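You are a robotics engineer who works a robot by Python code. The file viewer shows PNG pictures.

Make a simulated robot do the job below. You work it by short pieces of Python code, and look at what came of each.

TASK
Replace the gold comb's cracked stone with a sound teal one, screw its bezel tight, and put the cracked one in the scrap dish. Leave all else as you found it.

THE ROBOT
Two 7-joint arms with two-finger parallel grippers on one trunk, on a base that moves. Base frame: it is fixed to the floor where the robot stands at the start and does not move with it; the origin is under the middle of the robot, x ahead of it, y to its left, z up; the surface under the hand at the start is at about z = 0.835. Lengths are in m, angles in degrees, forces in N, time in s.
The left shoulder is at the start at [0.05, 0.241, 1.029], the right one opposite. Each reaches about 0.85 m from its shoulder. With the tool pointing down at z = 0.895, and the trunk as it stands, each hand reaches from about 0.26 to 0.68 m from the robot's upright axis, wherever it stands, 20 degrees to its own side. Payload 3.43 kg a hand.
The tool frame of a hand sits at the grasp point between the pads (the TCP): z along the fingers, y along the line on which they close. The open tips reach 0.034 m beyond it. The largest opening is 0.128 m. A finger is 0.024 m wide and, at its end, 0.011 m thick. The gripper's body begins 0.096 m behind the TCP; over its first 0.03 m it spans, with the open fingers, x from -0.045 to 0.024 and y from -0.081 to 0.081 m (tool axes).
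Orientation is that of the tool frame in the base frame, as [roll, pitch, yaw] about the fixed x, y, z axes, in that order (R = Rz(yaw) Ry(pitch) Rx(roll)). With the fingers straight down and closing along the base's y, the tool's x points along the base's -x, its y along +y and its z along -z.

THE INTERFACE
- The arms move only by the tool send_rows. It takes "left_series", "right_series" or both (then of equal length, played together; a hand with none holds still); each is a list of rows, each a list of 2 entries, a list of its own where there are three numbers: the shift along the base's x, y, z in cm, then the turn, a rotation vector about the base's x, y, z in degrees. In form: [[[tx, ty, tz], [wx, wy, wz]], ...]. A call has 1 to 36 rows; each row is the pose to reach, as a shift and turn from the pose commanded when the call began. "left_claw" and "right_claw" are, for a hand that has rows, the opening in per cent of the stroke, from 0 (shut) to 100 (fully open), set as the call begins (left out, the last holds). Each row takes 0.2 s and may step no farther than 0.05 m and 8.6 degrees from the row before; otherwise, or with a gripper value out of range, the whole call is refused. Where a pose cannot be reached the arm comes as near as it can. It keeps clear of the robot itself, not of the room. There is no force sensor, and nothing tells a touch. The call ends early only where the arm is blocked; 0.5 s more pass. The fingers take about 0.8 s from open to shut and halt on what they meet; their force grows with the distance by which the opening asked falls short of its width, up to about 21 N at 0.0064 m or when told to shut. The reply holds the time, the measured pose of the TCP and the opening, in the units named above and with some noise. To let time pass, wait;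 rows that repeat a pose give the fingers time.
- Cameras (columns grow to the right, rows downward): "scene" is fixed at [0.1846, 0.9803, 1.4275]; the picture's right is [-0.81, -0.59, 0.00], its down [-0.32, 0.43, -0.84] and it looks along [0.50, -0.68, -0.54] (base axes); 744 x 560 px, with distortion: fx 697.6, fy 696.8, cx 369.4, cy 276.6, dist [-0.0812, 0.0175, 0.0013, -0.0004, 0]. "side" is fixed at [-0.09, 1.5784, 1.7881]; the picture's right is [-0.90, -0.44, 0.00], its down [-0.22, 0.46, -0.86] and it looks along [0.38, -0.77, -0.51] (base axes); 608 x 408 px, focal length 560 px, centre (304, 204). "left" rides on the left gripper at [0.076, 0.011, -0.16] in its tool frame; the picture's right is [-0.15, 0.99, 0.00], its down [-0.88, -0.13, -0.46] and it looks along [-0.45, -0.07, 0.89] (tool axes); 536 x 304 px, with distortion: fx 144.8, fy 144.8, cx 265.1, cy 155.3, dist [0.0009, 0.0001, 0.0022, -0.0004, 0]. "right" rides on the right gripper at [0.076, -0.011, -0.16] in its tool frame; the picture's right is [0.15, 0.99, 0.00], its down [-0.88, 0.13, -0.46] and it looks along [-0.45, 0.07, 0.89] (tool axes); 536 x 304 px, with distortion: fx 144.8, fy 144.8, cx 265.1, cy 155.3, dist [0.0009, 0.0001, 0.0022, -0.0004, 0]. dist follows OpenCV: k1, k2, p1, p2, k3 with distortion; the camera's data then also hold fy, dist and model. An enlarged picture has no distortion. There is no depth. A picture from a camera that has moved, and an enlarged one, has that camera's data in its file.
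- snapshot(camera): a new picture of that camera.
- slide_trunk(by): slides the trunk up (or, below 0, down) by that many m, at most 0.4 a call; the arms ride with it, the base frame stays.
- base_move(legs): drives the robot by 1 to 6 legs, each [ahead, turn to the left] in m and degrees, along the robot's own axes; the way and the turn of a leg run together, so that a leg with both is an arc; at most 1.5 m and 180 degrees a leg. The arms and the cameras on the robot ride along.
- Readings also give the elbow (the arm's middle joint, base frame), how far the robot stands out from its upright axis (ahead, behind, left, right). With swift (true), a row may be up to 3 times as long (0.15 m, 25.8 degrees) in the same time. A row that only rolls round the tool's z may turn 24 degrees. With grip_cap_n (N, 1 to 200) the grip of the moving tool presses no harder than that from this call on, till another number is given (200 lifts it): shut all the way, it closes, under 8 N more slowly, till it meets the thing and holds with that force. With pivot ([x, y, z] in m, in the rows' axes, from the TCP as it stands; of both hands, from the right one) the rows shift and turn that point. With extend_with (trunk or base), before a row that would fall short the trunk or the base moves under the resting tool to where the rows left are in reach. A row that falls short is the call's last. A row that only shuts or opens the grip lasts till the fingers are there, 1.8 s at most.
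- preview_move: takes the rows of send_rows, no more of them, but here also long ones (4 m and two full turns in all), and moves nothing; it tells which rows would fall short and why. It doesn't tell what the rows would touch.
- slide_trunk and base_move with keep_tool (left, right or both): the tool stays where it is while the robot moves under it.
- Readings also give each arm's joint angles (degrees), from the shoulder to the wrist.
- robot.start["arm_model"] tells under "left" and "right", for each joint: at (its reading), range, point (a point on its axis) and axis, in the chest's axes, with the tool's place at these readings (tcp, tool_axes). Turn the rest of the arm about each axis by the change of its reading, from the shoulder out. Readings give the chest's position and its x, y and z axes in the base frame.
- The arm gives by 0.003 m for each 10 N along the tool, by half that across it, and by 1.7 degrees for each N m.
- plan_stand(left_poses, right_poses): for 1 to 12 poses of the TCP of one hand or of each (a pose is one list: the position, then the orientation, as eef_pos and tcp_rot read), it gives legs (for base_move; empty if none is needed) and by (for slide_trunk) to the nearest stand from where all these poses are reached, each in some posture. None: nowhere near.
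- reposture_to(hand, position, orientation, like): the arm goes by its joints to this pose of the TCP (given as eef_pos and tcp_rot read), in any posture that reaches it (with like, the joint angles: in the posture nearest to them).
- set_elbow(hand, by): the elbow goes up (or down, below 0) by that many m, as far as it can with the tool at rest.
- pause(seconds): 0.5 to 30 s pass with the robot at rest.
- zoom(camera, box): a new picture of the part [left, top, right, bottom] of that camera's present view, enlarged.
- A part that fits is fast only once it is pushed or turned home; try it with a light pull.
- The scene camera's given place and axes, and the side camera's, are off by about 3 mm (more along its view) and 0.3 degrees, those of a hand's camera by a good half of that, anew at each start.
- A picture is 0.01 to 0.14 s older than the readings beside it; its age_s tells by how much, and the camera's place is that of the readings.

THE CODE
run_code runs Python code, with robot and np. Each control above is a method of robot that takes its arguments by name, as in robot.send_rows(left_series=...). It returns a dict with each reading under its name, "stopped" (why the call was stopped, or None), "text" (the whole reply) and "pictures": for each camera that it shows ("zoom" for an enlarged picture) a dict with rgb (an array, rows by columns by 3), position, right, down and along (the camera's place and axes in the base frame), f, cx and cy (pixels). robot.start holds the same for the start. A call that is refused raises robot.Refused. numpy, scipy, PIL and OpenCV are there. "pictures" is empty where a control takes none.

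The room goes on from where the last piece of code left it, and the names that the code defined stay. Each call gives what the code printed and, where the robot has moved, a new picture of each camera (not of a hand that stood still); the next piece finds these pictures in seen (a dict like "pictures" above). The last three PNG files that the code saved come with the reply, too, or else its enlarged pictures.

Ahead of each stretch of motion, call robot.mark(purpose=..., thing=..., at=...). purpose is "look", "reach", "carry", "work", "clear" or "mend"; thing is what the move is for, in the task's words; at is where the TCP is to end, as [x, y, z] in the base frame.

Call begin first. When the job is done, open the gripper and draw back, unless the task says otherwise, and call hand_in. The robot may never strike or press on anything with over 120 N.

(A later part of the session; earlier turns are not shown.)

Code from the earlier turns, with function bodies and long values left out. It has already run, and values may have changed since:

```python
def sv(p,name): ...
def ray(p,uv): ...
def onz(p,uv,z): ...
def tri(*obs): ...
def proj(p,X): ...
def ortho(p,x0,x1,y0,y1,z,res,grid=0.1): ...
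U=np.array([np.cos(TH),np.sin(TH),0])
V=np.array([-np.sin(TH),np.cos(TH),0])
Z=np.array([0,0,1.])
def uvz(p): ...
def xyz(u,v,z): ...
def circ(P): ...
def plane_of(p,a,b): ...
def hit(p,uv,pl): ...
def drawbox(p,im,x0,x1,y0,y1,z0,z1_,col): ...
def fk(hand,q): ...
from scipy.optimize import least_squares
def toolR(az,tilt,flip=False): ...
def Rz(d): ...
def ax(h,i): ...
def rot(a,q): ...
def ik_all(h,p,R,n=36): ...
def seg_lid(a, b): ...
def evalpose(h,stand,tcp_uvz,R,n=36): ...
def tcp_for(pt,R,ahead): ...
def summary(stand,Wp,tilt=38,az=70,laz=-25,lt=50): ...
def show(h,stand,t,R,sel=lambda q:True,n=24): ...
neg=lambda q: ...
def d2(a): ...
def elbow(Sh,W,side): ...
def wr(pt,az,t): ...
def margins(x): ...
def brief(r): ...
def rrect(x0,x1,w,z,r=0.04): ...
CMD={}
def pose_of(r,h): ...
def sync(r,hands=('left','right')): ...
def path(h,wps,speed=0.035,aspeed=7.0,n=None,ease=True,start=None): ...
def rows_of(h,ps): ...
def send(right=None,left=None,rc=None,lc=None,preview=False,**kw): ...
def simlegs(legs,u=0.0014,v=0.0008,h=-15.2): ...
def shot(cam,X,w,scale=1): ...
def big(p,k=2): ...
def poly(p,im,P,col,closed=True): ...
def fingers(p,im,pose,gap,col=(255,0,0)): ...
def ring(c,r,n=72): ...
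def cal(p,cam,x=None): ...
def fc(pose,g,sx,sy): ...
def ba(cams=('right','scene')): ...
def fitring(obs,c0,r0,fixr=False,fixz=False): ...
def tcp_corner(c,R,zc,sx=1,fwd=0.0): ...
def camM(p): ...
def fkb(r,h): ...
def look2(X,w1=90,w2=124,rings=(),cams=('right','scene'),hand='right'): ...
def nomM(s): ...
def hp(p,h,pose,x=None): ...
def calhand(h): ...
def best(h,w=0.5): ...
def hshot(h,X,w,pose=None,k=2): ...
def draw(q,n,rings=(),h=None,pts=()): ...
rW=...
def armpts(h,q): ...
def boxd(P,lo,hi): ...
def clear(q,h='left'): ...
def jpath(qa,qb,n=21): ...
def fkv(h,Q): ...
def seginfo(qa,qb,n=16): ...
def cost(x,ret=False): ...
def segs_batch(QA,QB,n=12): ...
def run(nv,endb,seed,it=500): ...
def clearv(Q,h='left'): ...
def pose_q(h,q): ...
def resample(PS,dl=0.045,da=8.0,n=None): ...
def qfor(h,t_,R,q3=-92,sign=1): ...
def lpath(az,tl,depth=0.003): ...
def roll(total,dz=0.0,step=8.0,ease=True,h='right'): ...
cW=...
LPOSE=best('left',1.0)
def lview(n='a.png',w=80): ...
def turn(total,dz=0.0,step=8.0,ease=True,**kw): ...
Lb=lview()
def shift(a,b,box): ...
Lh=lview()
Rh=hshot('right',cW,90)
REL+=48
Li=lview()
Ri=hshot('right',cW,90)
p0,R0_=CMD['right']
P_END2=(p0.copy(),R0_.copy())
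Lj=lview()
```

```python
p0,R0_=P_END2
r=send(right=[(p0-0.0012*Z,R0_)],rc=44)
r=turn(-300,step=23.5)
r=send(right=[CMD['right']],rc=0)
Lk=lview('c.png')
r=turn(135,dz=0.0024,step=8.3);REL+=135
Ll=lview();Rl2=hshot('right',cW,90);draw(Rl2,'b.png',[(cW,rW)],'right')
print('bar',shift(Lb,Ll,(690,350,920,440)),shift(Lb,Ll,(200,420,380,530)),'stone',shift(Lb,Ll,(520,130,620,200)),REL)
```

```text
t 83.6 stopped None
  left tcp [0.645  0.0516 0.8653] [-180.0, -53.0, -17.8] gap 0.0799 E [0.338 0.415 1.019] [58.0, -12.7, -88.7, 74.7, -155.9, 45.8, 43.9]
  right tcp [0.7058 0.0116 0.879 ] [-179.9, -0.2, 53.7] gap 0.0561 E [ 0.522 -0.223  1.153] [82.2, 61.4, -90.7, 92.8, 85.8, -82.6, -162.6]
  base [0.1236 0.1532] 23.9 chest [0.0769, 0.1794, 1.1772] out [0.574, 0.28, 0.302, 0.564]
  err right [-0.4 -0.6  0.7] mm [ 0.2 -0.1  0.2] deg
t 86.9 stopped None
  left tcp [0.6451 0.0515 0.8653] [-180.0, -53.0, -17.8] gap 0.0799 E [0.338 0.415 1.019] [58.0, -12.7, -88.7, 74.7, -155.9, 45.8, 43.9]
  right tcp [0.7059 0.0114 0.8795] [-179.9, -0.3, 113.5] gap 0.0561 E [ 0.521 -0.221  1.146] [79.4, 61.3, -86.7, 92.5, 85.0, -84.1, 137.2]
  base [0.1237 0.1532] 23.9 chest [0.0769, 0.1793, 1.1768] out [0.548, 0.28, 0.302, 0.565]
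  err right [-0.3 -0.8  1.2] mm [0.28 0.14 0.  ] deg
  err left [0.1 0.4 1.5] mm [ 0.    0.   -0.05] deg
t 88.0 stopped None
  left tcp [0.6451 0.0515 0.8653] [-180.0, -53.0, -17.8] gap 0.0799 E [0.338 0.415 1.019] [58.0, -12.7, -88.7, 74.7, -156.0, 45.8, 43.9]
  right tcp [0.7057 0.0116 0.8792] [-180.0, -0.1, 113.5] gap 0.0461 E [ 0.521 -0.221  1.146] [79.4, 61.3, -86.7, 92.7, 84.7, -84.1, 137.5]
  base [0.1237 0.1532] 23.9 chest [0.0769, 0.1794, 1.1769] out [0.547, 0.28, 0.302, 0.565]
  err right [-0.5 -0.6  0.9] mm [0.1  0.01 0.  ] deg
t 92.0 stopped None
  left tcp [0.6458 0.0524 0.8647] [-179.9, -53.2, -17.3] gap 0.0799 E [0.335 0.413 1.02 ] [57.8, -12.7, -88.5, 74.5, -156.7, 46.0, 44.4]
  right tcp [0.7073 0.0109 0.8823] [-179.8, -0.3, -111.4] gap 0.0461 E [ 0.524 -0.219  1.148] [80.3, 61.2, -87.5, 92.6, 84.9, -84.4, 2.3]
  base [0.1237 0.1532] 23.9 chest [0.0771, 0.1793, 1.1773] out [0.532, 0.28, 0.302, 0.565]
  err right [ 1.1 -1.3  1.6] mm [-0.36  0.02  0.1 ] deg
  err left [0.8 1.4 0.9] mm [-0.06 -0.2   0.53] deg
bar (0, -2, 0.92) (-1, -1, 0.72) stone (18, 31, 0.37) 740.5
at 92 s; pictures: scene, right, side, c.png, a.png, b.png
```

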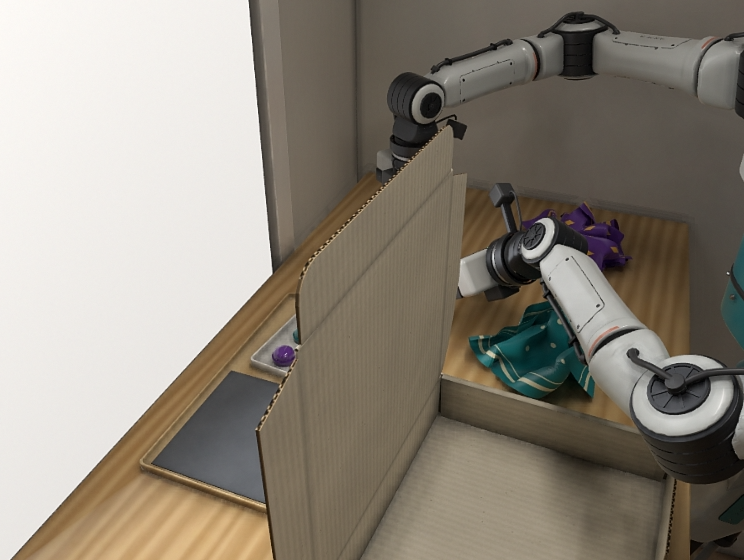

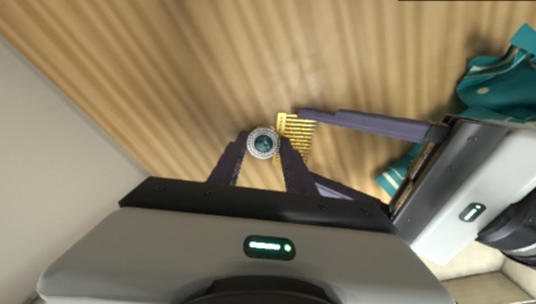

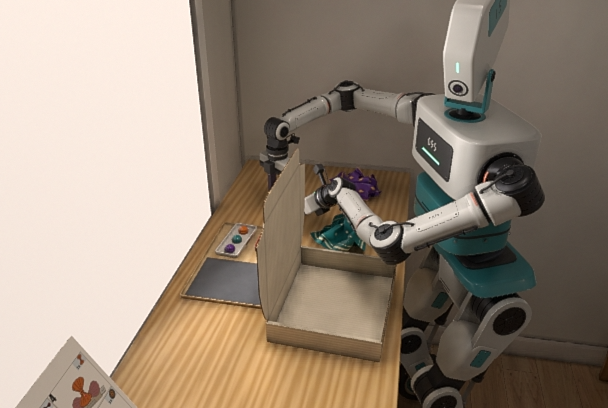

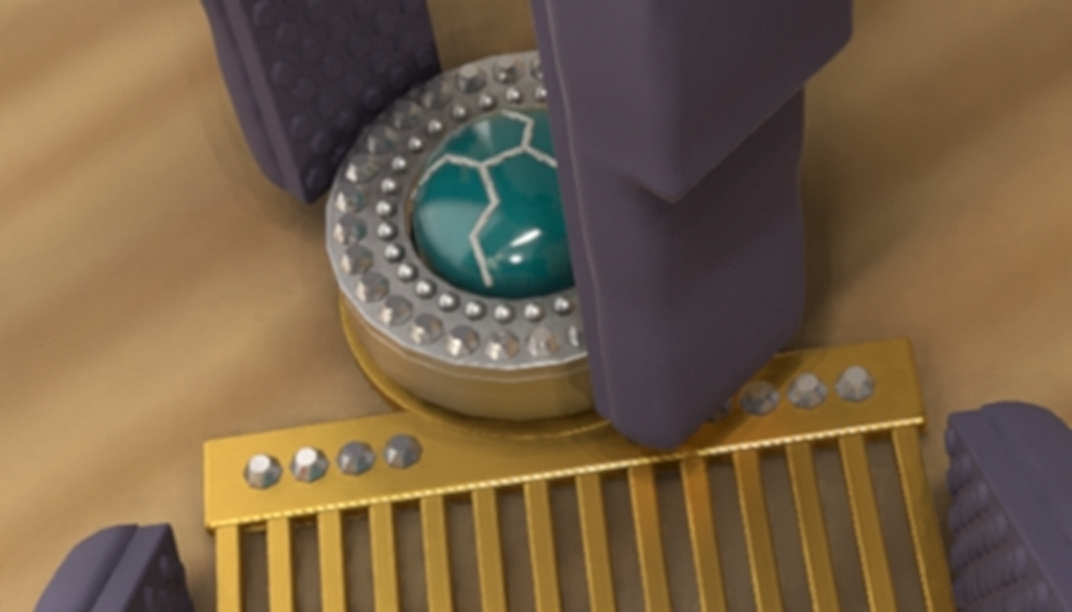

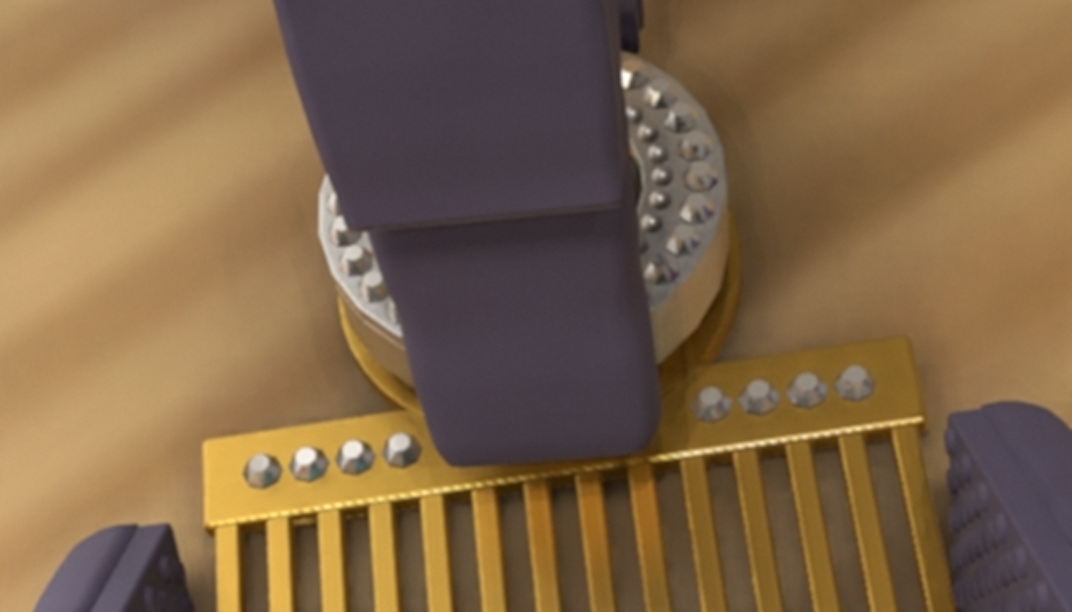

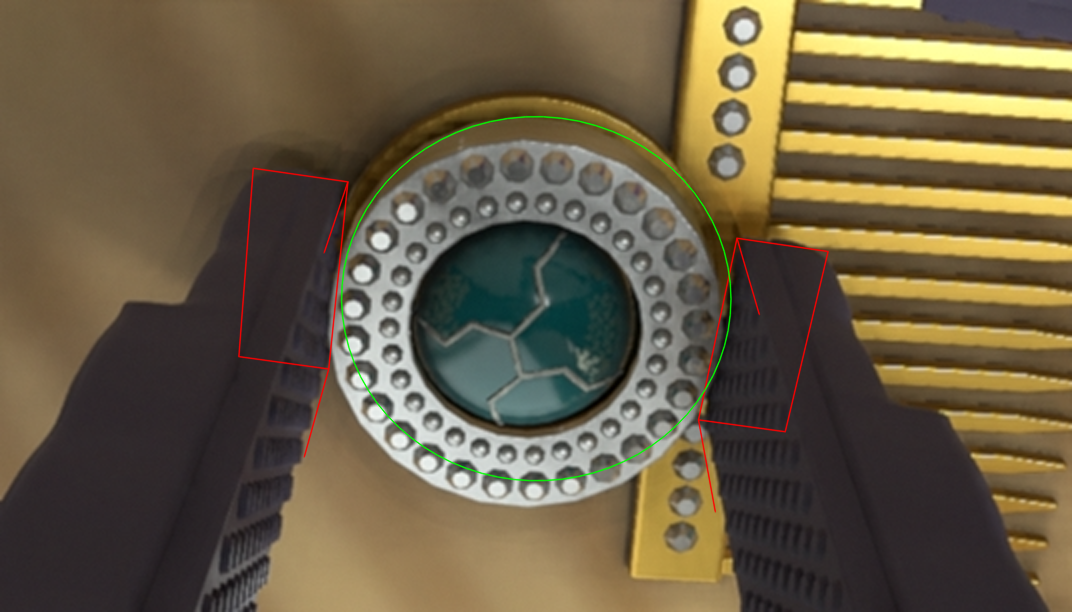

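```python
p0,R0_=CMD['right'];P_FREE=(p0.copy(),R0_.copy());pu=uvz(p0)
def vR(xaz): return toolR(xaz-180,0)
XA=np.degrees(np.arctan2(R0_[:,0]@V,R0_[:,0]@U))%360;print(XA)
BZ=np.array([0.785,0.03])
ps=path('right',[(tuple(pu+[0,0,0.006]),R0_,0.004),(tuple(pu+[0,0,0.018]),R0_,0.008)],ease=True)
robot.mark(purpose='carry',thing='bezel',at=xyz(*BZ,0.875).tolist())
r=send(right=ps)
Lm=lview();Rm=hshot('right',cW+0.008*Z,100);draw(Rm,'b.png',[],'right')
```

```text
232.99999999999991
t 93.5 stopped None
  left tcp [0.6461 0.0531 0.8652] [179.9, -53.4, -17.7] gap 0.0799 E [0.335 0.415 1.022] [57.4, -12.7, -88.9, 74.0, -156.7, 45.1, 44.1]
  right tcp [0.7062 0.0132 0.8986] [-179.9, -0.2, -111.5] gap 0.0461 E [ 0.523 -0.221  1.156] [81.0, 61.5, -86.3, 93.2, 85.5, -86.2, 2.6]
  base [0.1237 0.1532] 23.9 chest [0.0757, 0.1799, 1.1814] out [0.531, 0.28, 0.302, 0.566]
  err right [ 0.   1.  -0.1] mm [-0.22  0.04  0.  ] deg
at 94 s; pictures: scene, right, side, a.png, b.png
```

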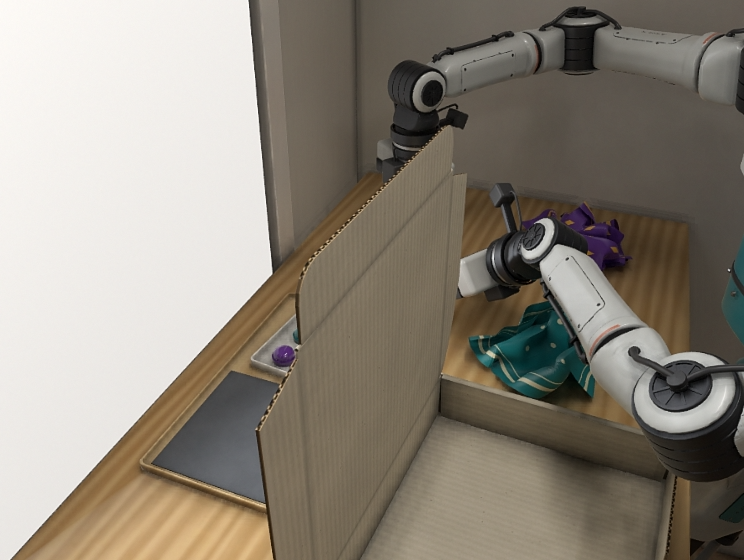

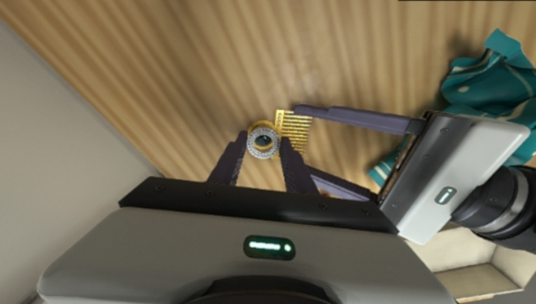

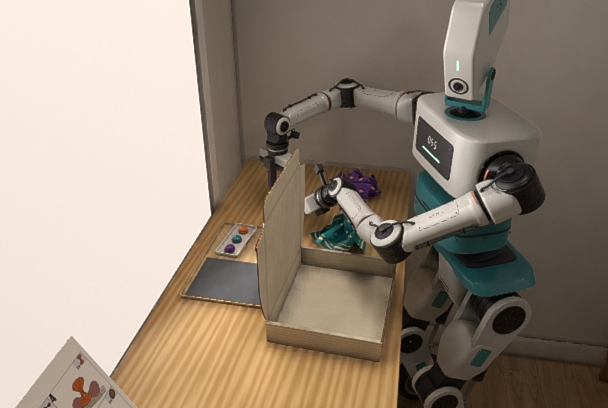

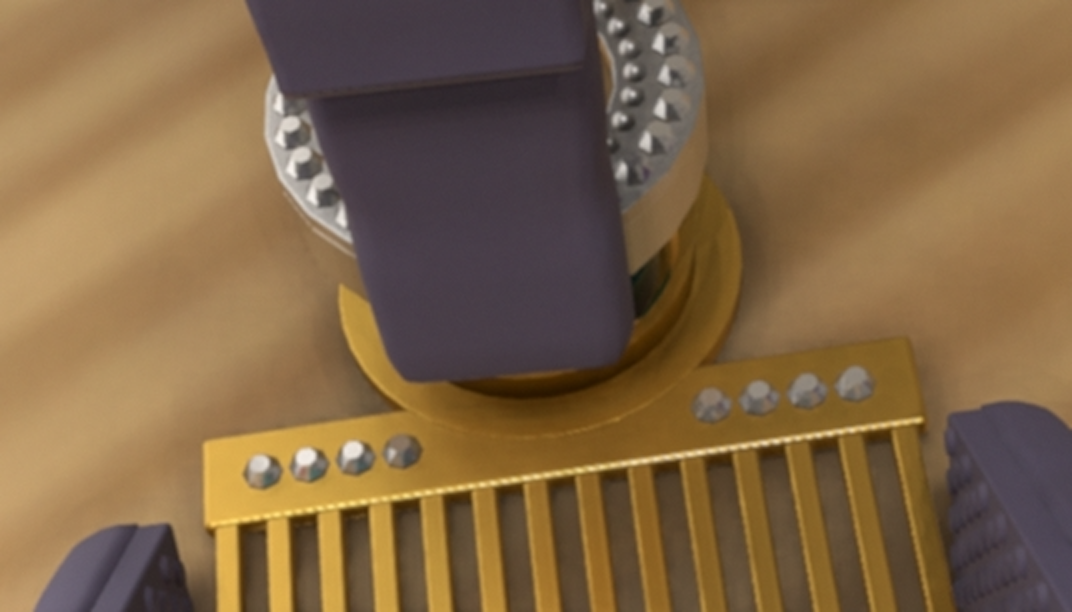

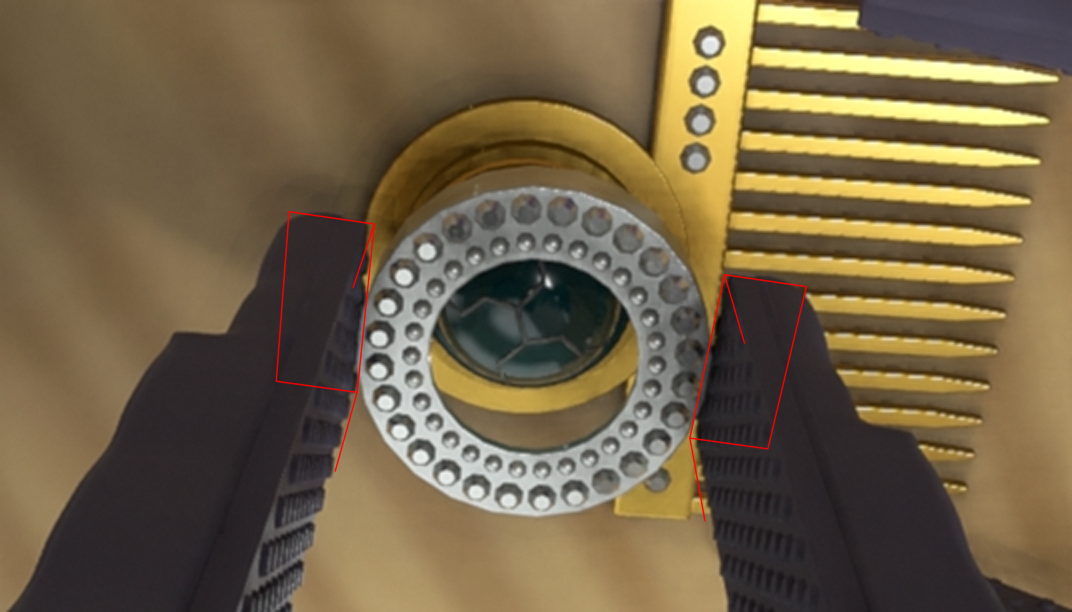

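```python
pu=uvz(CMD['right'][0])
ps=path('right',[((0.735,0.018,0.903),vR(250)),((0.778,0.029,0.895),vR(280)),((*BZ,0.878),vR(290),0.008),((*BZ,0.8718),vR(290),0.003)],speed=0.02)
r=send(right=ps)
Ln=lview('a.png',60)
Lo=hshot('left',xyz(*BZ,0.842),60,pose=LPOSE);draw(Lo,'b.png')
Ro=hshot('right',cW-0.003*Z,70);draw(Ro,'c.png')
```

```text
t 96.4 stopped None
  left tcp [0.646  0.053  0.8653] [179.9, -53.3, -17.6] gap 0.0799 E [0.337 0.415 1.019] [57.7, -12.7, -88.8, 74.2, -156.5, 45.4, 44.1]
  right tcp [0.7866 0.0303 0.8745] [179.9, -0.2, -54.7] gap 0.0461 E [ 0.553 -0.155  1.145] [80.8, 47.8, -87.6, 66.7, 85.9, -83.7, -66.9]
  base [0.1237 0.1532] 23.9 chest [0.0762, 0.1798, 1.1784] out [0.625, 0.28, 0.302, 0.517]
  err right [1.6 0.3 2.7] mm [-0.22  0.03 -0.2 ] deg
at 96 s; pictures: scene, right, side, a.png, b.png, c.png
```

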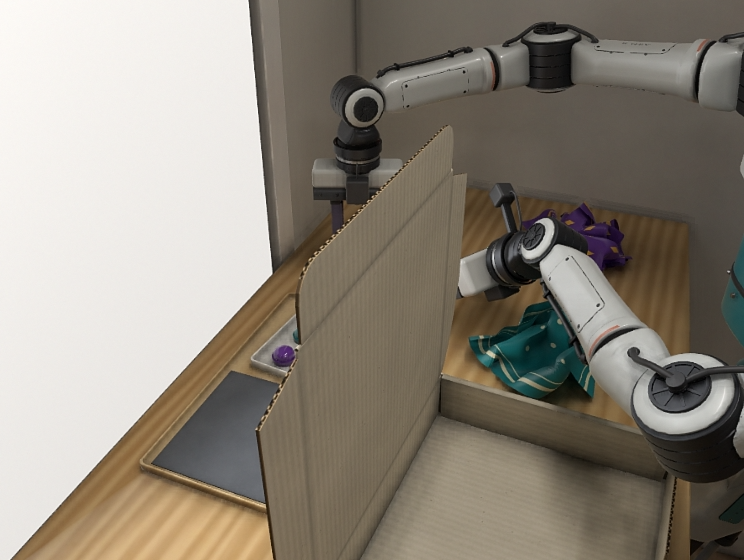

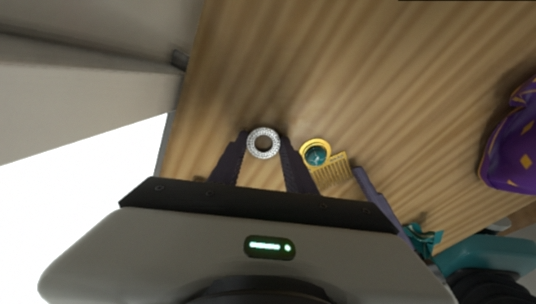

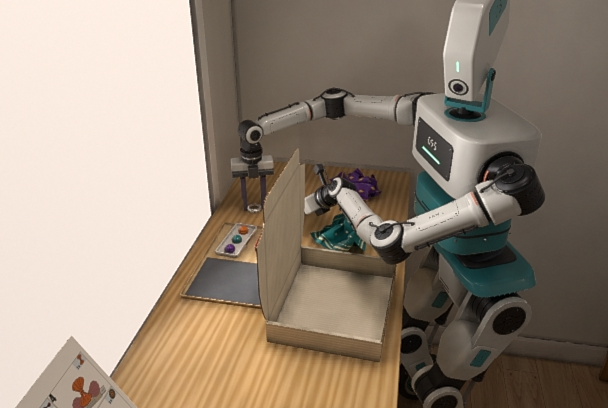

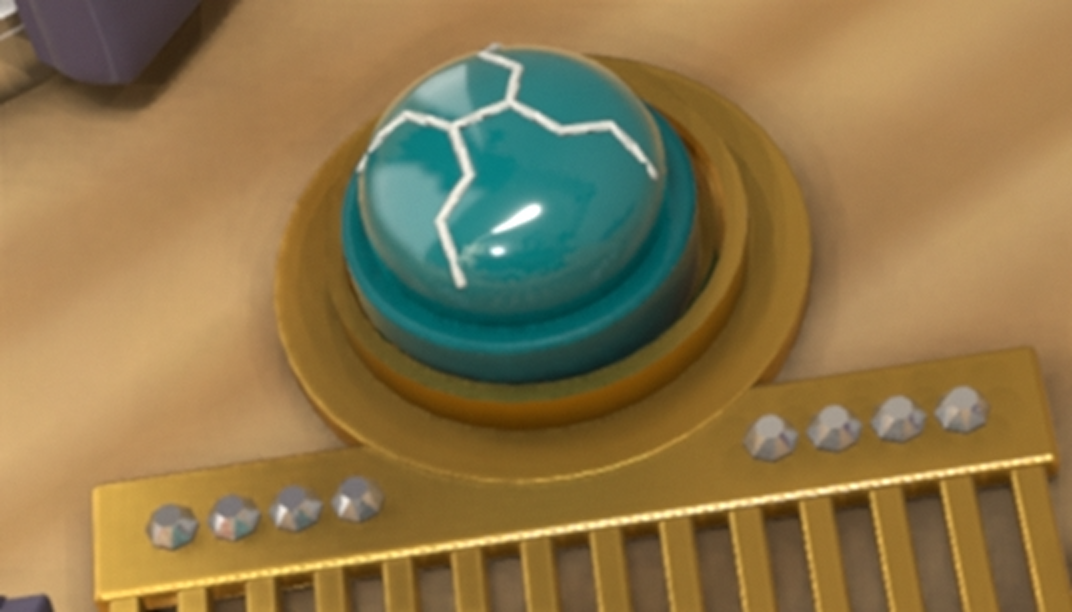

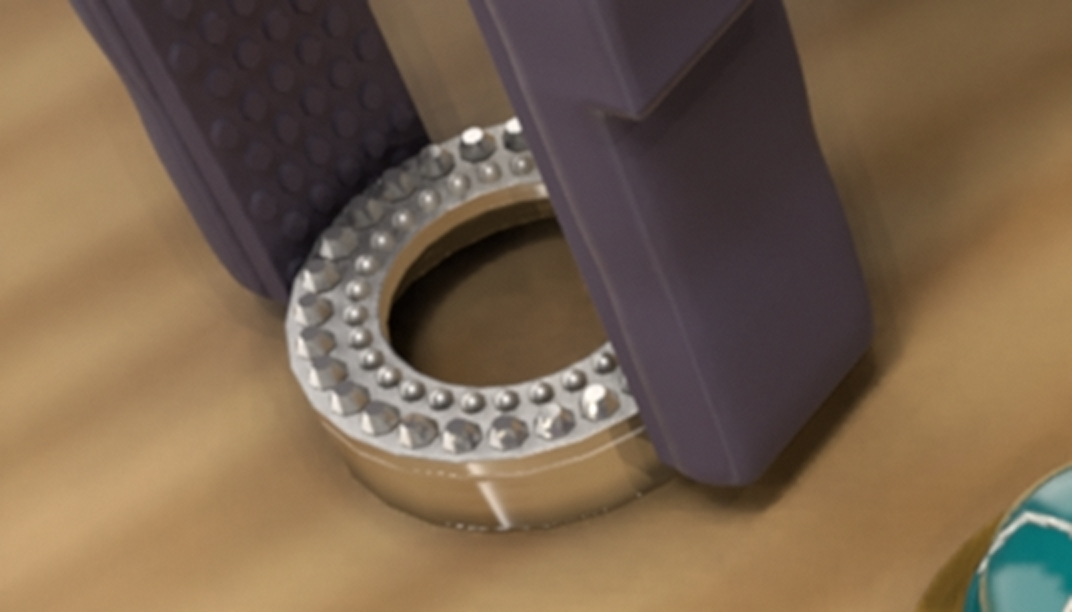

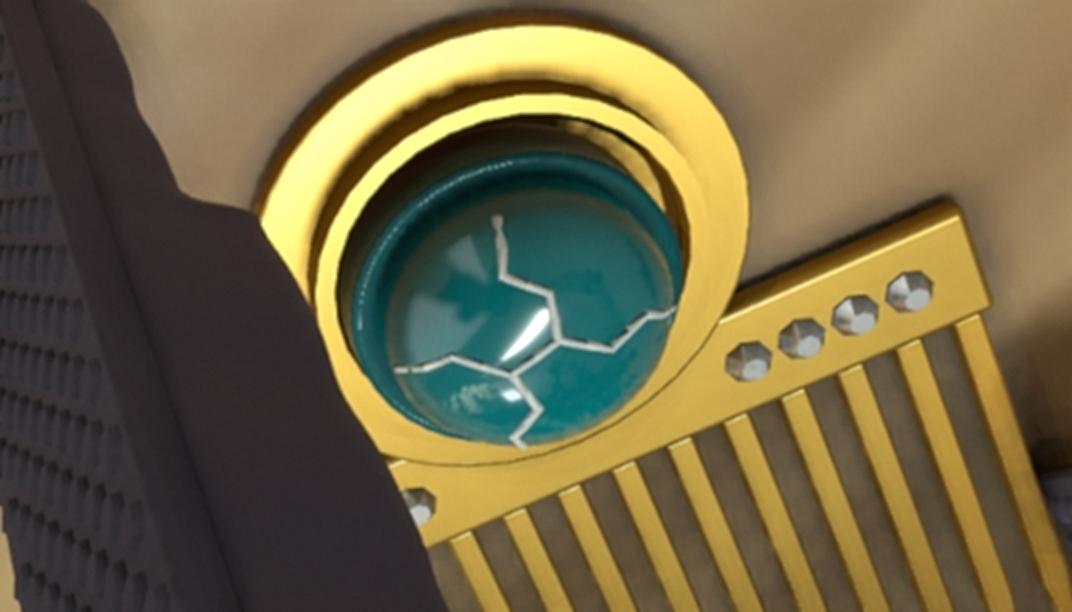

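```python
cL0=np.r_[cW[:2],0.8374]
cD,rD=fitring([(Ln,[(275,290),(295,205),(350,135),(640,62),(735,105),(795,175),(811,240),(795,310),(745,388),(660,450),(530,480),(420,468),(330,410),(288,345)])],cL0,0.025,fixz=True)
def fitcoax(p,pts,c,z0,r0):
    def res(x):
        Q=proj(p,ring([c[0],c[1],x[0]],x[1],720));o=[]
        for t in pts:
            d=np.linalg.norm(Q-t,axis=1);i=d.argmin();e=Q[(i+1)%720]-Q[i-1];e/=np.linalg.norm(e);w=t-Q[i];o.append(e[0]*w[1]-e[1]*w[0])
        return np.array(o)
    s=least_squares(res,[z0,r0],x_scale=1e-3,diff_step=1e-5);print('coax z %.4f r %.4f rms px %.1f'%(*s.x,np.sqrt(np.mean(s.fun**2))));return s.x
co=fitcoax(Ln,[(330,265),(365,340),(440,388),(530,400),(620,378),(700,322),(742,250),(745,200),(720,150)],cD,0.841,0.0195)
ci=fitcoax(Ln,[(365,315),(430,367),(520,382),(610,360),(685,305),(722,235),(715,180)],cD,0.841,0.0175)
fl=fitcoax(Ln,[(342,230),(362,290),(420,338),(500,352),(590,335),(665,280),(696,205),(680,135)],cD,0.8445,0.016)
rs=[(cD,rD),(np.r_[cD[:2],co[0]],co[1]),(np.r_[cD[:2],ci[0]],ci[1]),(np.r_[cD[:2],fl[0]],fl[1])]
draw(Ln,'a.png',rs)
Ro=hp(Ro,'right',best('right',1.0))
cDr,_=fitring([(Ro,[(262,215),(320,125),(420,52),(520,24),(620,42),(710,110),(748,210),(735,295),(660,395),(560,452),(460,464)])],cL0,rD,fixr=True)
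cDr2,_=fitring([(Ro,[(262,215),(320,125),(420,52),(520,24),(620,42),(710,110),(748,210),(735,295),(660,395),(560,452),(460,464)])],cL0,rD,fixz=True)
draw(Ro,'b.png',[(c_-cD+cDr2,r_) for c_,r_ in rs])
print('TCP cmd on axis',uvz(P_FREE[0]))
print('crack junction',uvz(tri((Ln,(511,102)),(Ro,(511,373)))[0]),uvz(tri((Ln,(453,127)),(Ro,(558,340)))[0]))
```

```text
ring [0.7089 0.01   0.8374] r 0.0246 rms mm 0.14
coax z 0.8411 r 0.0188 rms px 1.7
coax z 0.8414 r 0.0170 rms px 2.2
coax z 0.8442 r 0.0159 rms px 8.6
ring [0.7074 0.0126 0.8355] r 0.0246 rms mm 0.27
ring [0.7084 0.0121 0.8374] r 0.0243 rms mm 0.27
TCP cmd on axis [0.7062 0.0122 0.8807]
crack junction [0.7101 0.013  0.8574] [0.7102 0.013  0.8562]
at 96 s; pictures: a.png, b.png
```

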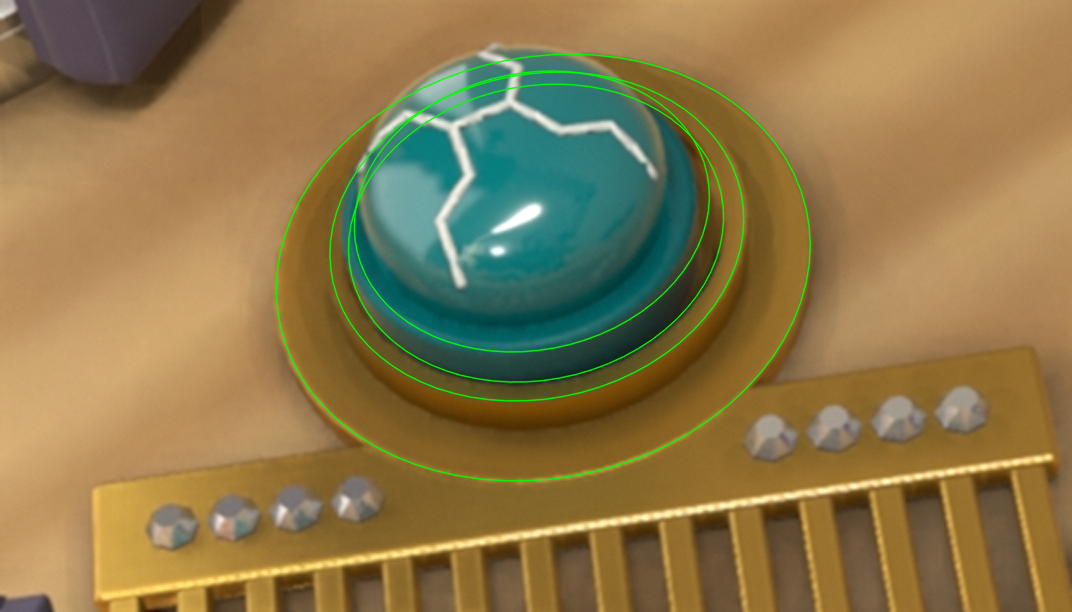

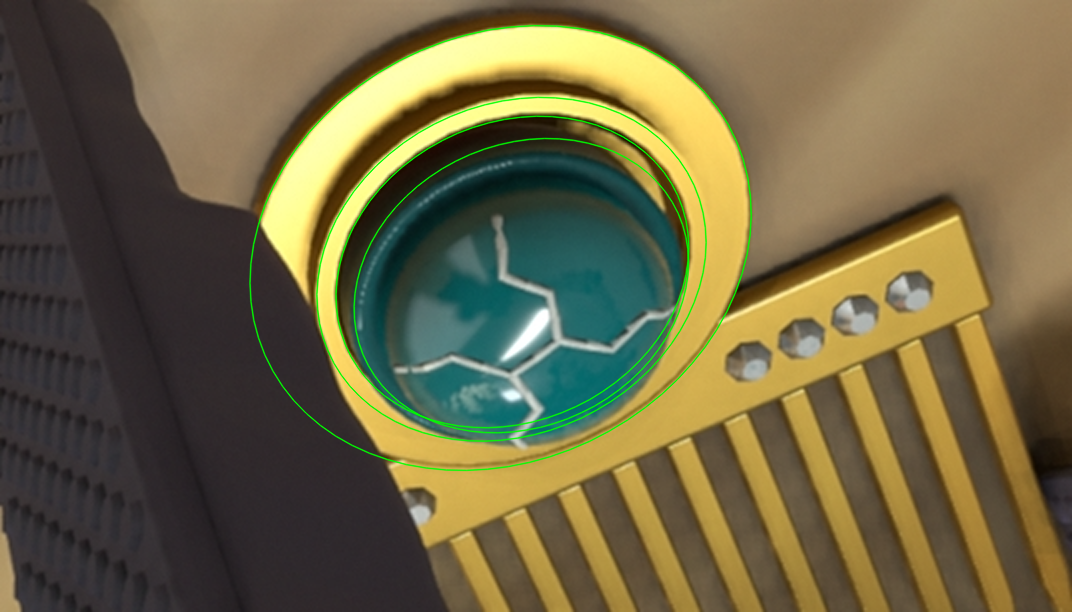

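```python
robot.mark(purpose='clear',thing='bezel',at=xyz(*BZ,0.897).tolist())
p0,R0_=CMD['right']
r=send(right=[(p0+0.001*Z,R0_)],rc=44)
ps=path('right',[((*BZ,0.893),vR(292),0.012)],ease=False)
r=send(right=ps)
Rbz=hshot('right',xyz(*BZ,0.845),80);draw(Rbz,'c.png',h='right')
SEAT=np.array([0.7064,0.0122])
stc=SEAT+0.001*d2(57)[:2]
robot.mark(purpose='reach',thing='cracked stone',at=xyz(*stc,0.8755).tolist())
ps=path('right',[((0.765,0.026,0.898),vR(302)),((0.716,0.015,0.897),vR(324)),((*stc,0.889),vR(327),0.008),((*stc,0.8805),vR(327),0.005)],speed=0.022)
r=send(right=ps,rc=33)
def rview(n='b.png',X=None,w=70,rings=()):
    q=hshot('right',xyz(*SEAT,0.844) if X is None else X,w);draw(q,n,rings,'right');return q
def lv(n='a.png',rings=()):
    q=hshot('left',cD+0.006*Z,70,pose=LPOSE);draw(q,n,rings);return q
Lq=lv();Rq=rview()
```

```text
t 97.1 stopped None
  left tcp [0.646  0.053  0.8653] [179.9, -53.3, -17.6] gap 0.0799 E [0.337 0.415 1.019] [57.7, -12.7, -88.7, 74.3, -156.5, 45.5, 44.1]
  right tcp [0.7864 0.0307 0.8745] [180.0, -0.1, -54.6] gap 0.0562 E [ 0.553 -0.155  1.145] [80.8, 47.8, -87.6, 66.8, 85.9, -83.8, -66.9]
  base [0.1237 0.1532] 23.9 chest [0.0763, 0.1799, 1.1784] out [0.625, 0.28, 0.302, 0.517]
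  err right [1.4 0.7 1.7] mm [-0.09 -0.03 -0.1 ] deg
t 97.9 stopped None
  left tcp [0.646  0.053  0.8653] [179.9, -53.3, -17.6] gap 0.0799 E [0.337 0.415 1.019] [57.7, -12.7, -88.7, 74.2, -156.5, 45.5, 44.1]
  right tcp [0.7856 0.0296 0.8953] [180.0, -0.3, -52.5] gap 0.0562 E [ 0.553 -0.161  1.154] [82.7, 48.5, -86.8, 68.1, 86.1, -86.2, -68.4]
  base [0.1237 0.1532] 23.9 chest [0.0763, 0.1799, 1.1784] out [0.623, 0.28, 0.302, 0.52]
  err right [ 0.6 -0.4  2.3] mm [-0.28 -0.11 -0.  ] deg
t 100.2 stopped None
  left tcp [0.646  0.053  0.8652] [179.9, -53.4, -17.7] gap 0.0799 E [0.337 0.415 1.019] [57.7, -12.7, -88.7, 74.3, -156.5, 45.5, 44.1]
  right tcp [0.7079 0.0143 0.8815] [179.8, -0.4, -17.9] gap 0.042 E [ 0.52  -0.22   1.154] [81.0, 61.0, -88.9, 92.7, 84.9, -83.6, -90.9]
  base [0.1237 0.1532] 23.9 chest [0.0766, 0.1782, 1.1775] out [0.553, 0.28, 0.302, 0.564]
  err right [0.9 1.2 1. ] mm [-0.39 -0.23 -0.4 ] deg
at 100 s; pictures: scene, right, side, c.png, a.png, b.png
```

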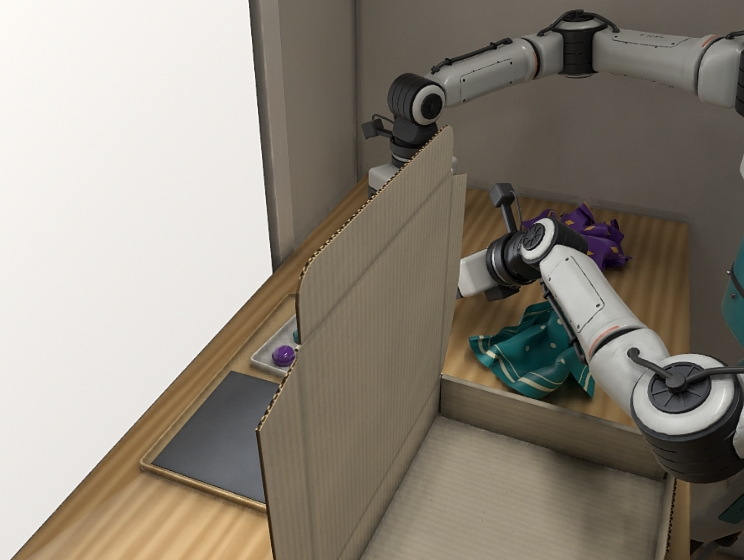

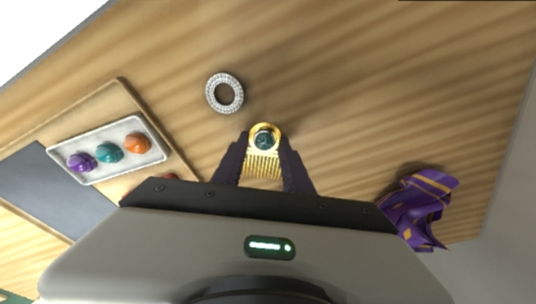

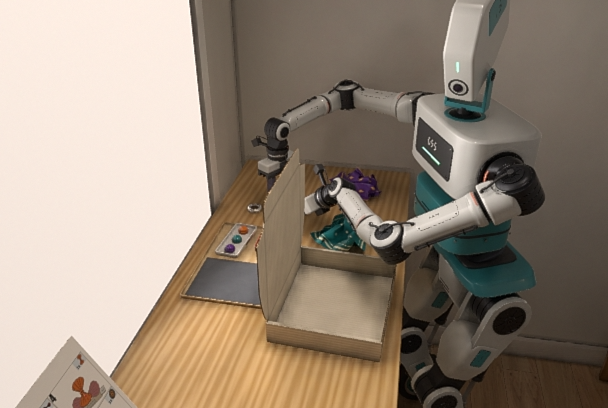

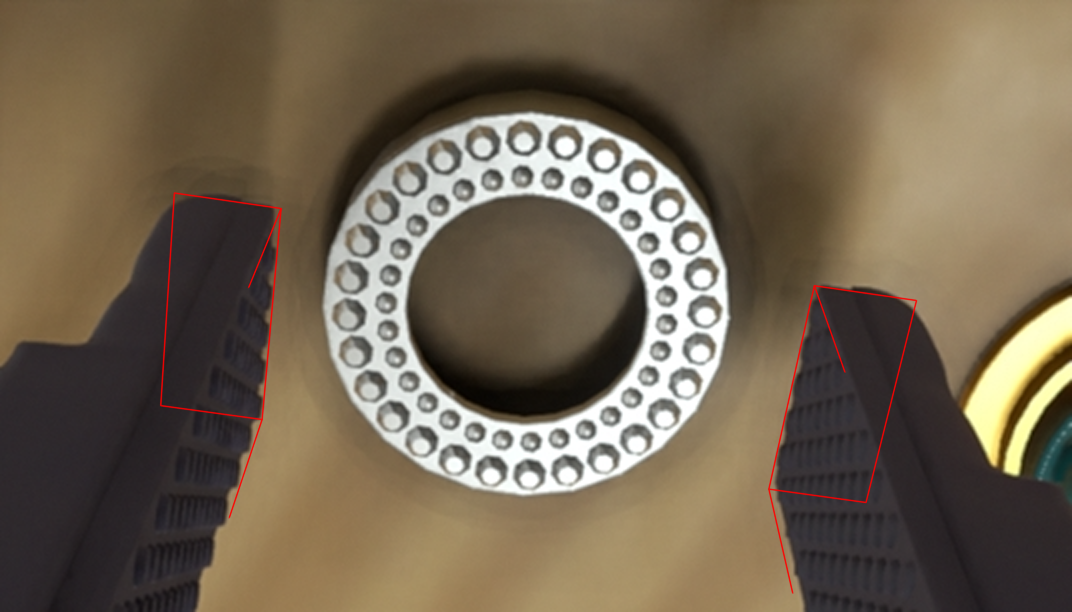

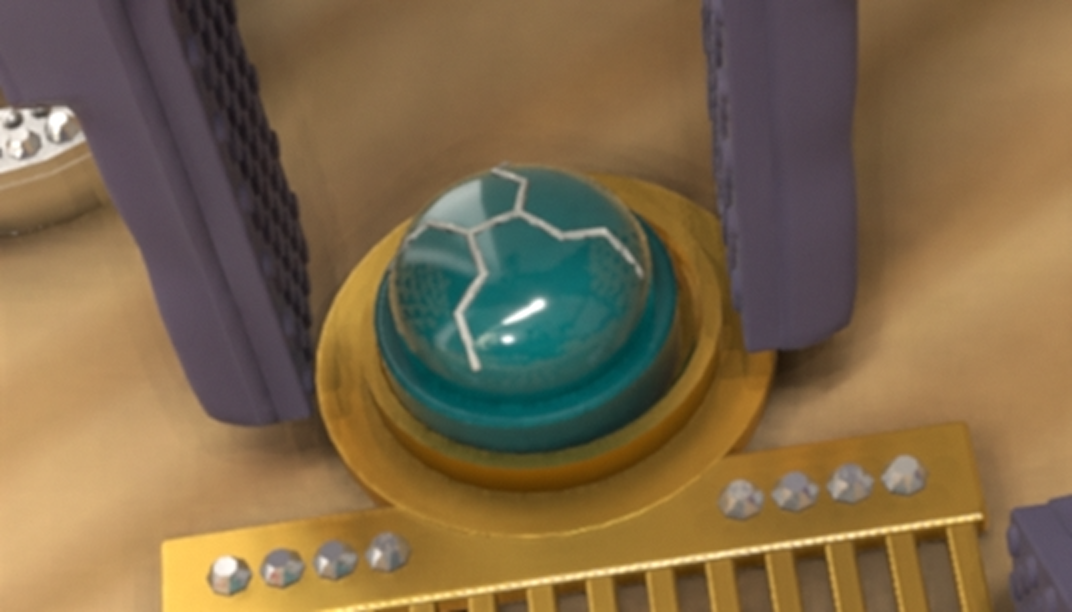

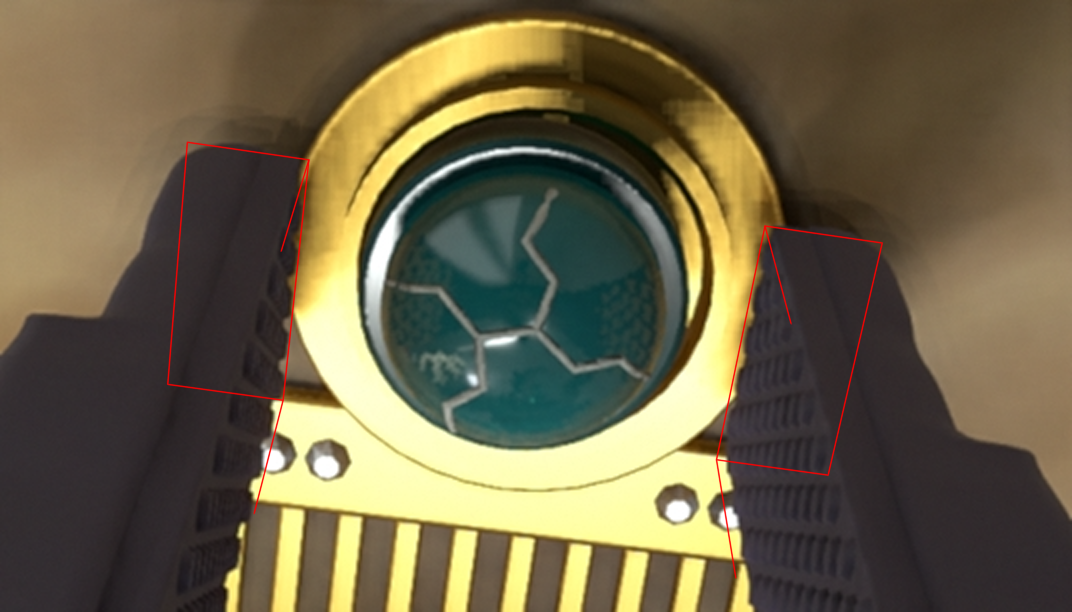

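```python
def ringres(p,pts,c,rad):
    Q=proj(p,ring(c,rad,720));sc=np.linalg.norm(np.array(p['position'])-c)/p['f']*1000;o=[]
    for t in pts:
        d=np.linalg.norm(Q-t,axis=1);i=d.argmin();e=Q[(i+1)%720]-Q[i-1];e/=np.linalg.norm(e);w=t-Q[i];o.append((e[0]*w[1]-e[1]*w[0])*sc)
    return np.array(o)
def relsolve(Rq,rpts,Lq,lcorn,g):
    t_,R_=Rq['pose']
    def res(d):
        q=dict(Rq);q['position']=Rq['position']+d;o=[ringres(q,pts,c_,r_)*0.5 for pts,c_,r_ in rpts]
        for (sx,sy),uv in lcorn: o.append((proj(Lq,t_+d+R_@np.array([0.012*sx,sy*(g/2+0.001),0.034]))[0]-uv)*0.1)
        return np.concatenate(o)
    s=least_squares(res,np.zeros(3),x_scale=1e-3);tip=t_+s.x+R_[:,2]*0.034
    print('offset mm',(uvz(s.x)*1e3).round(1),'tip rel. seat floor mm',(uvz(tip-cD)*1e3).round(1),'res',s.fun.round(2));return s.x,tip
dd,tip=relsolve(Rq,[([(305,165),(360,85),(440,35),(530,21),(630,42),(720,105),(775,200),(700,430),(620,475),(535,490),(440,470),(360,418),(300,325)],cD,rD)],Lq,[((-1,-1),(309,416)),((-1,1),(747,350))],0.042)
Rq2=dict(Rq);Rq2['position']=Rq['position']+dd
cS,rS=fitring([(Rq2,[(360,290),(385,212),(445,160),(525,143),(600,162),(665,222),(686,295),(660,380),(590,435),(520,449),(440,428),(380,365)]),(Lq,[(375,325),(392,372),(440,412),(510,425),(590,410),(655,362),(678,295),(660,235)])],cD+0.007*Z,0.0158)
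print('stone rel seat',uvz(cS-cD)*1e3)
```

```text
offset mm [ 1.2 -1.7  0.6] tip rel. seat floor mm [-0.2  1.9 10.2] res [-0.12 -0.04 -0.05 -0.25 -0.42 -0.49 -0.35 -0.26 -0.24 -0.17 -0.24 -0.26
 -0.22  0.28 -0.17 -0.1  -0.1 ]
ring [0.7087 0.0113 0.8448] r 0.0156 rms mm 0.24
stone rel seat [-0.145   1.3605  7.3825]
at 100 s; pictures: none, as the robot has not moved
```

```python
p0,R0_=CMD['right'];tg=p0+xyz(0,-0.0005,-0.0056)
r=send(right=[(p0+(tg-p0)*s,R0_) for s in (0.4,0.8,1)])
Lq=lv('c.png')
r=send(right=[CMD['right']],rc=0,grip_cap_n=12)
Lq2=lv();Rq=rview()
```

```text
t 101.2 stopped None
  left tcp [0.646  0.053  0.8652] [179.9, -53.4, -17.7] gap 0.0799 E [0.337 0.415 1.019] [57.7, -12.7, -88.7, 74.3, -156.5, 45.5, 44.1]
  right tcp [0.7072 0.0136 0.8759] [179.8, -0.4, -17.9] gap 0.042 E [ 0.525 -0.219  1.153] [80.3, 61.0, -89.0, 92.6, 84.6, -82.9, -90.9]
  base [0.1237 0.1532] 23.9 chest [0.0766, 0.1782, 1.1775] out [0.553, 0.28, 0.302, 0.563]
  err right [0.2 1.1 1. ] mm [-0.39 -0.23 -0.4 ] deg
t 102.6 stopped None
  left tcp [0.646  0.053  0.8652] [179.9, -53.4, -17.6] gap 0.0799 E [0.336 0.414 1.018] [57.7, -12.7, -88.7, 74.4, -156.6, 45.5, 44.2]
  right tcp [0.7067 0.012  0.8753] [180.0, -0.2, -17.4] gap 0.0373 E [ 0.524 -0.219  1.15 ] [80.3, 61.1, -88.9, 92.3, 84.9, -82.9, -91.8]
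  base [0.1237 0.1532] 23.9 chest [0.0766, 0.1781, 1.1775] out [0.554, 0.28, 0.302, 0.564]
  err right [-0.2 -0.6  0.4] mm [-0.11 -0.17  0.1 ] deg
at 103 s; pictures: scene, right, side, c.png, a.png, b.png
```

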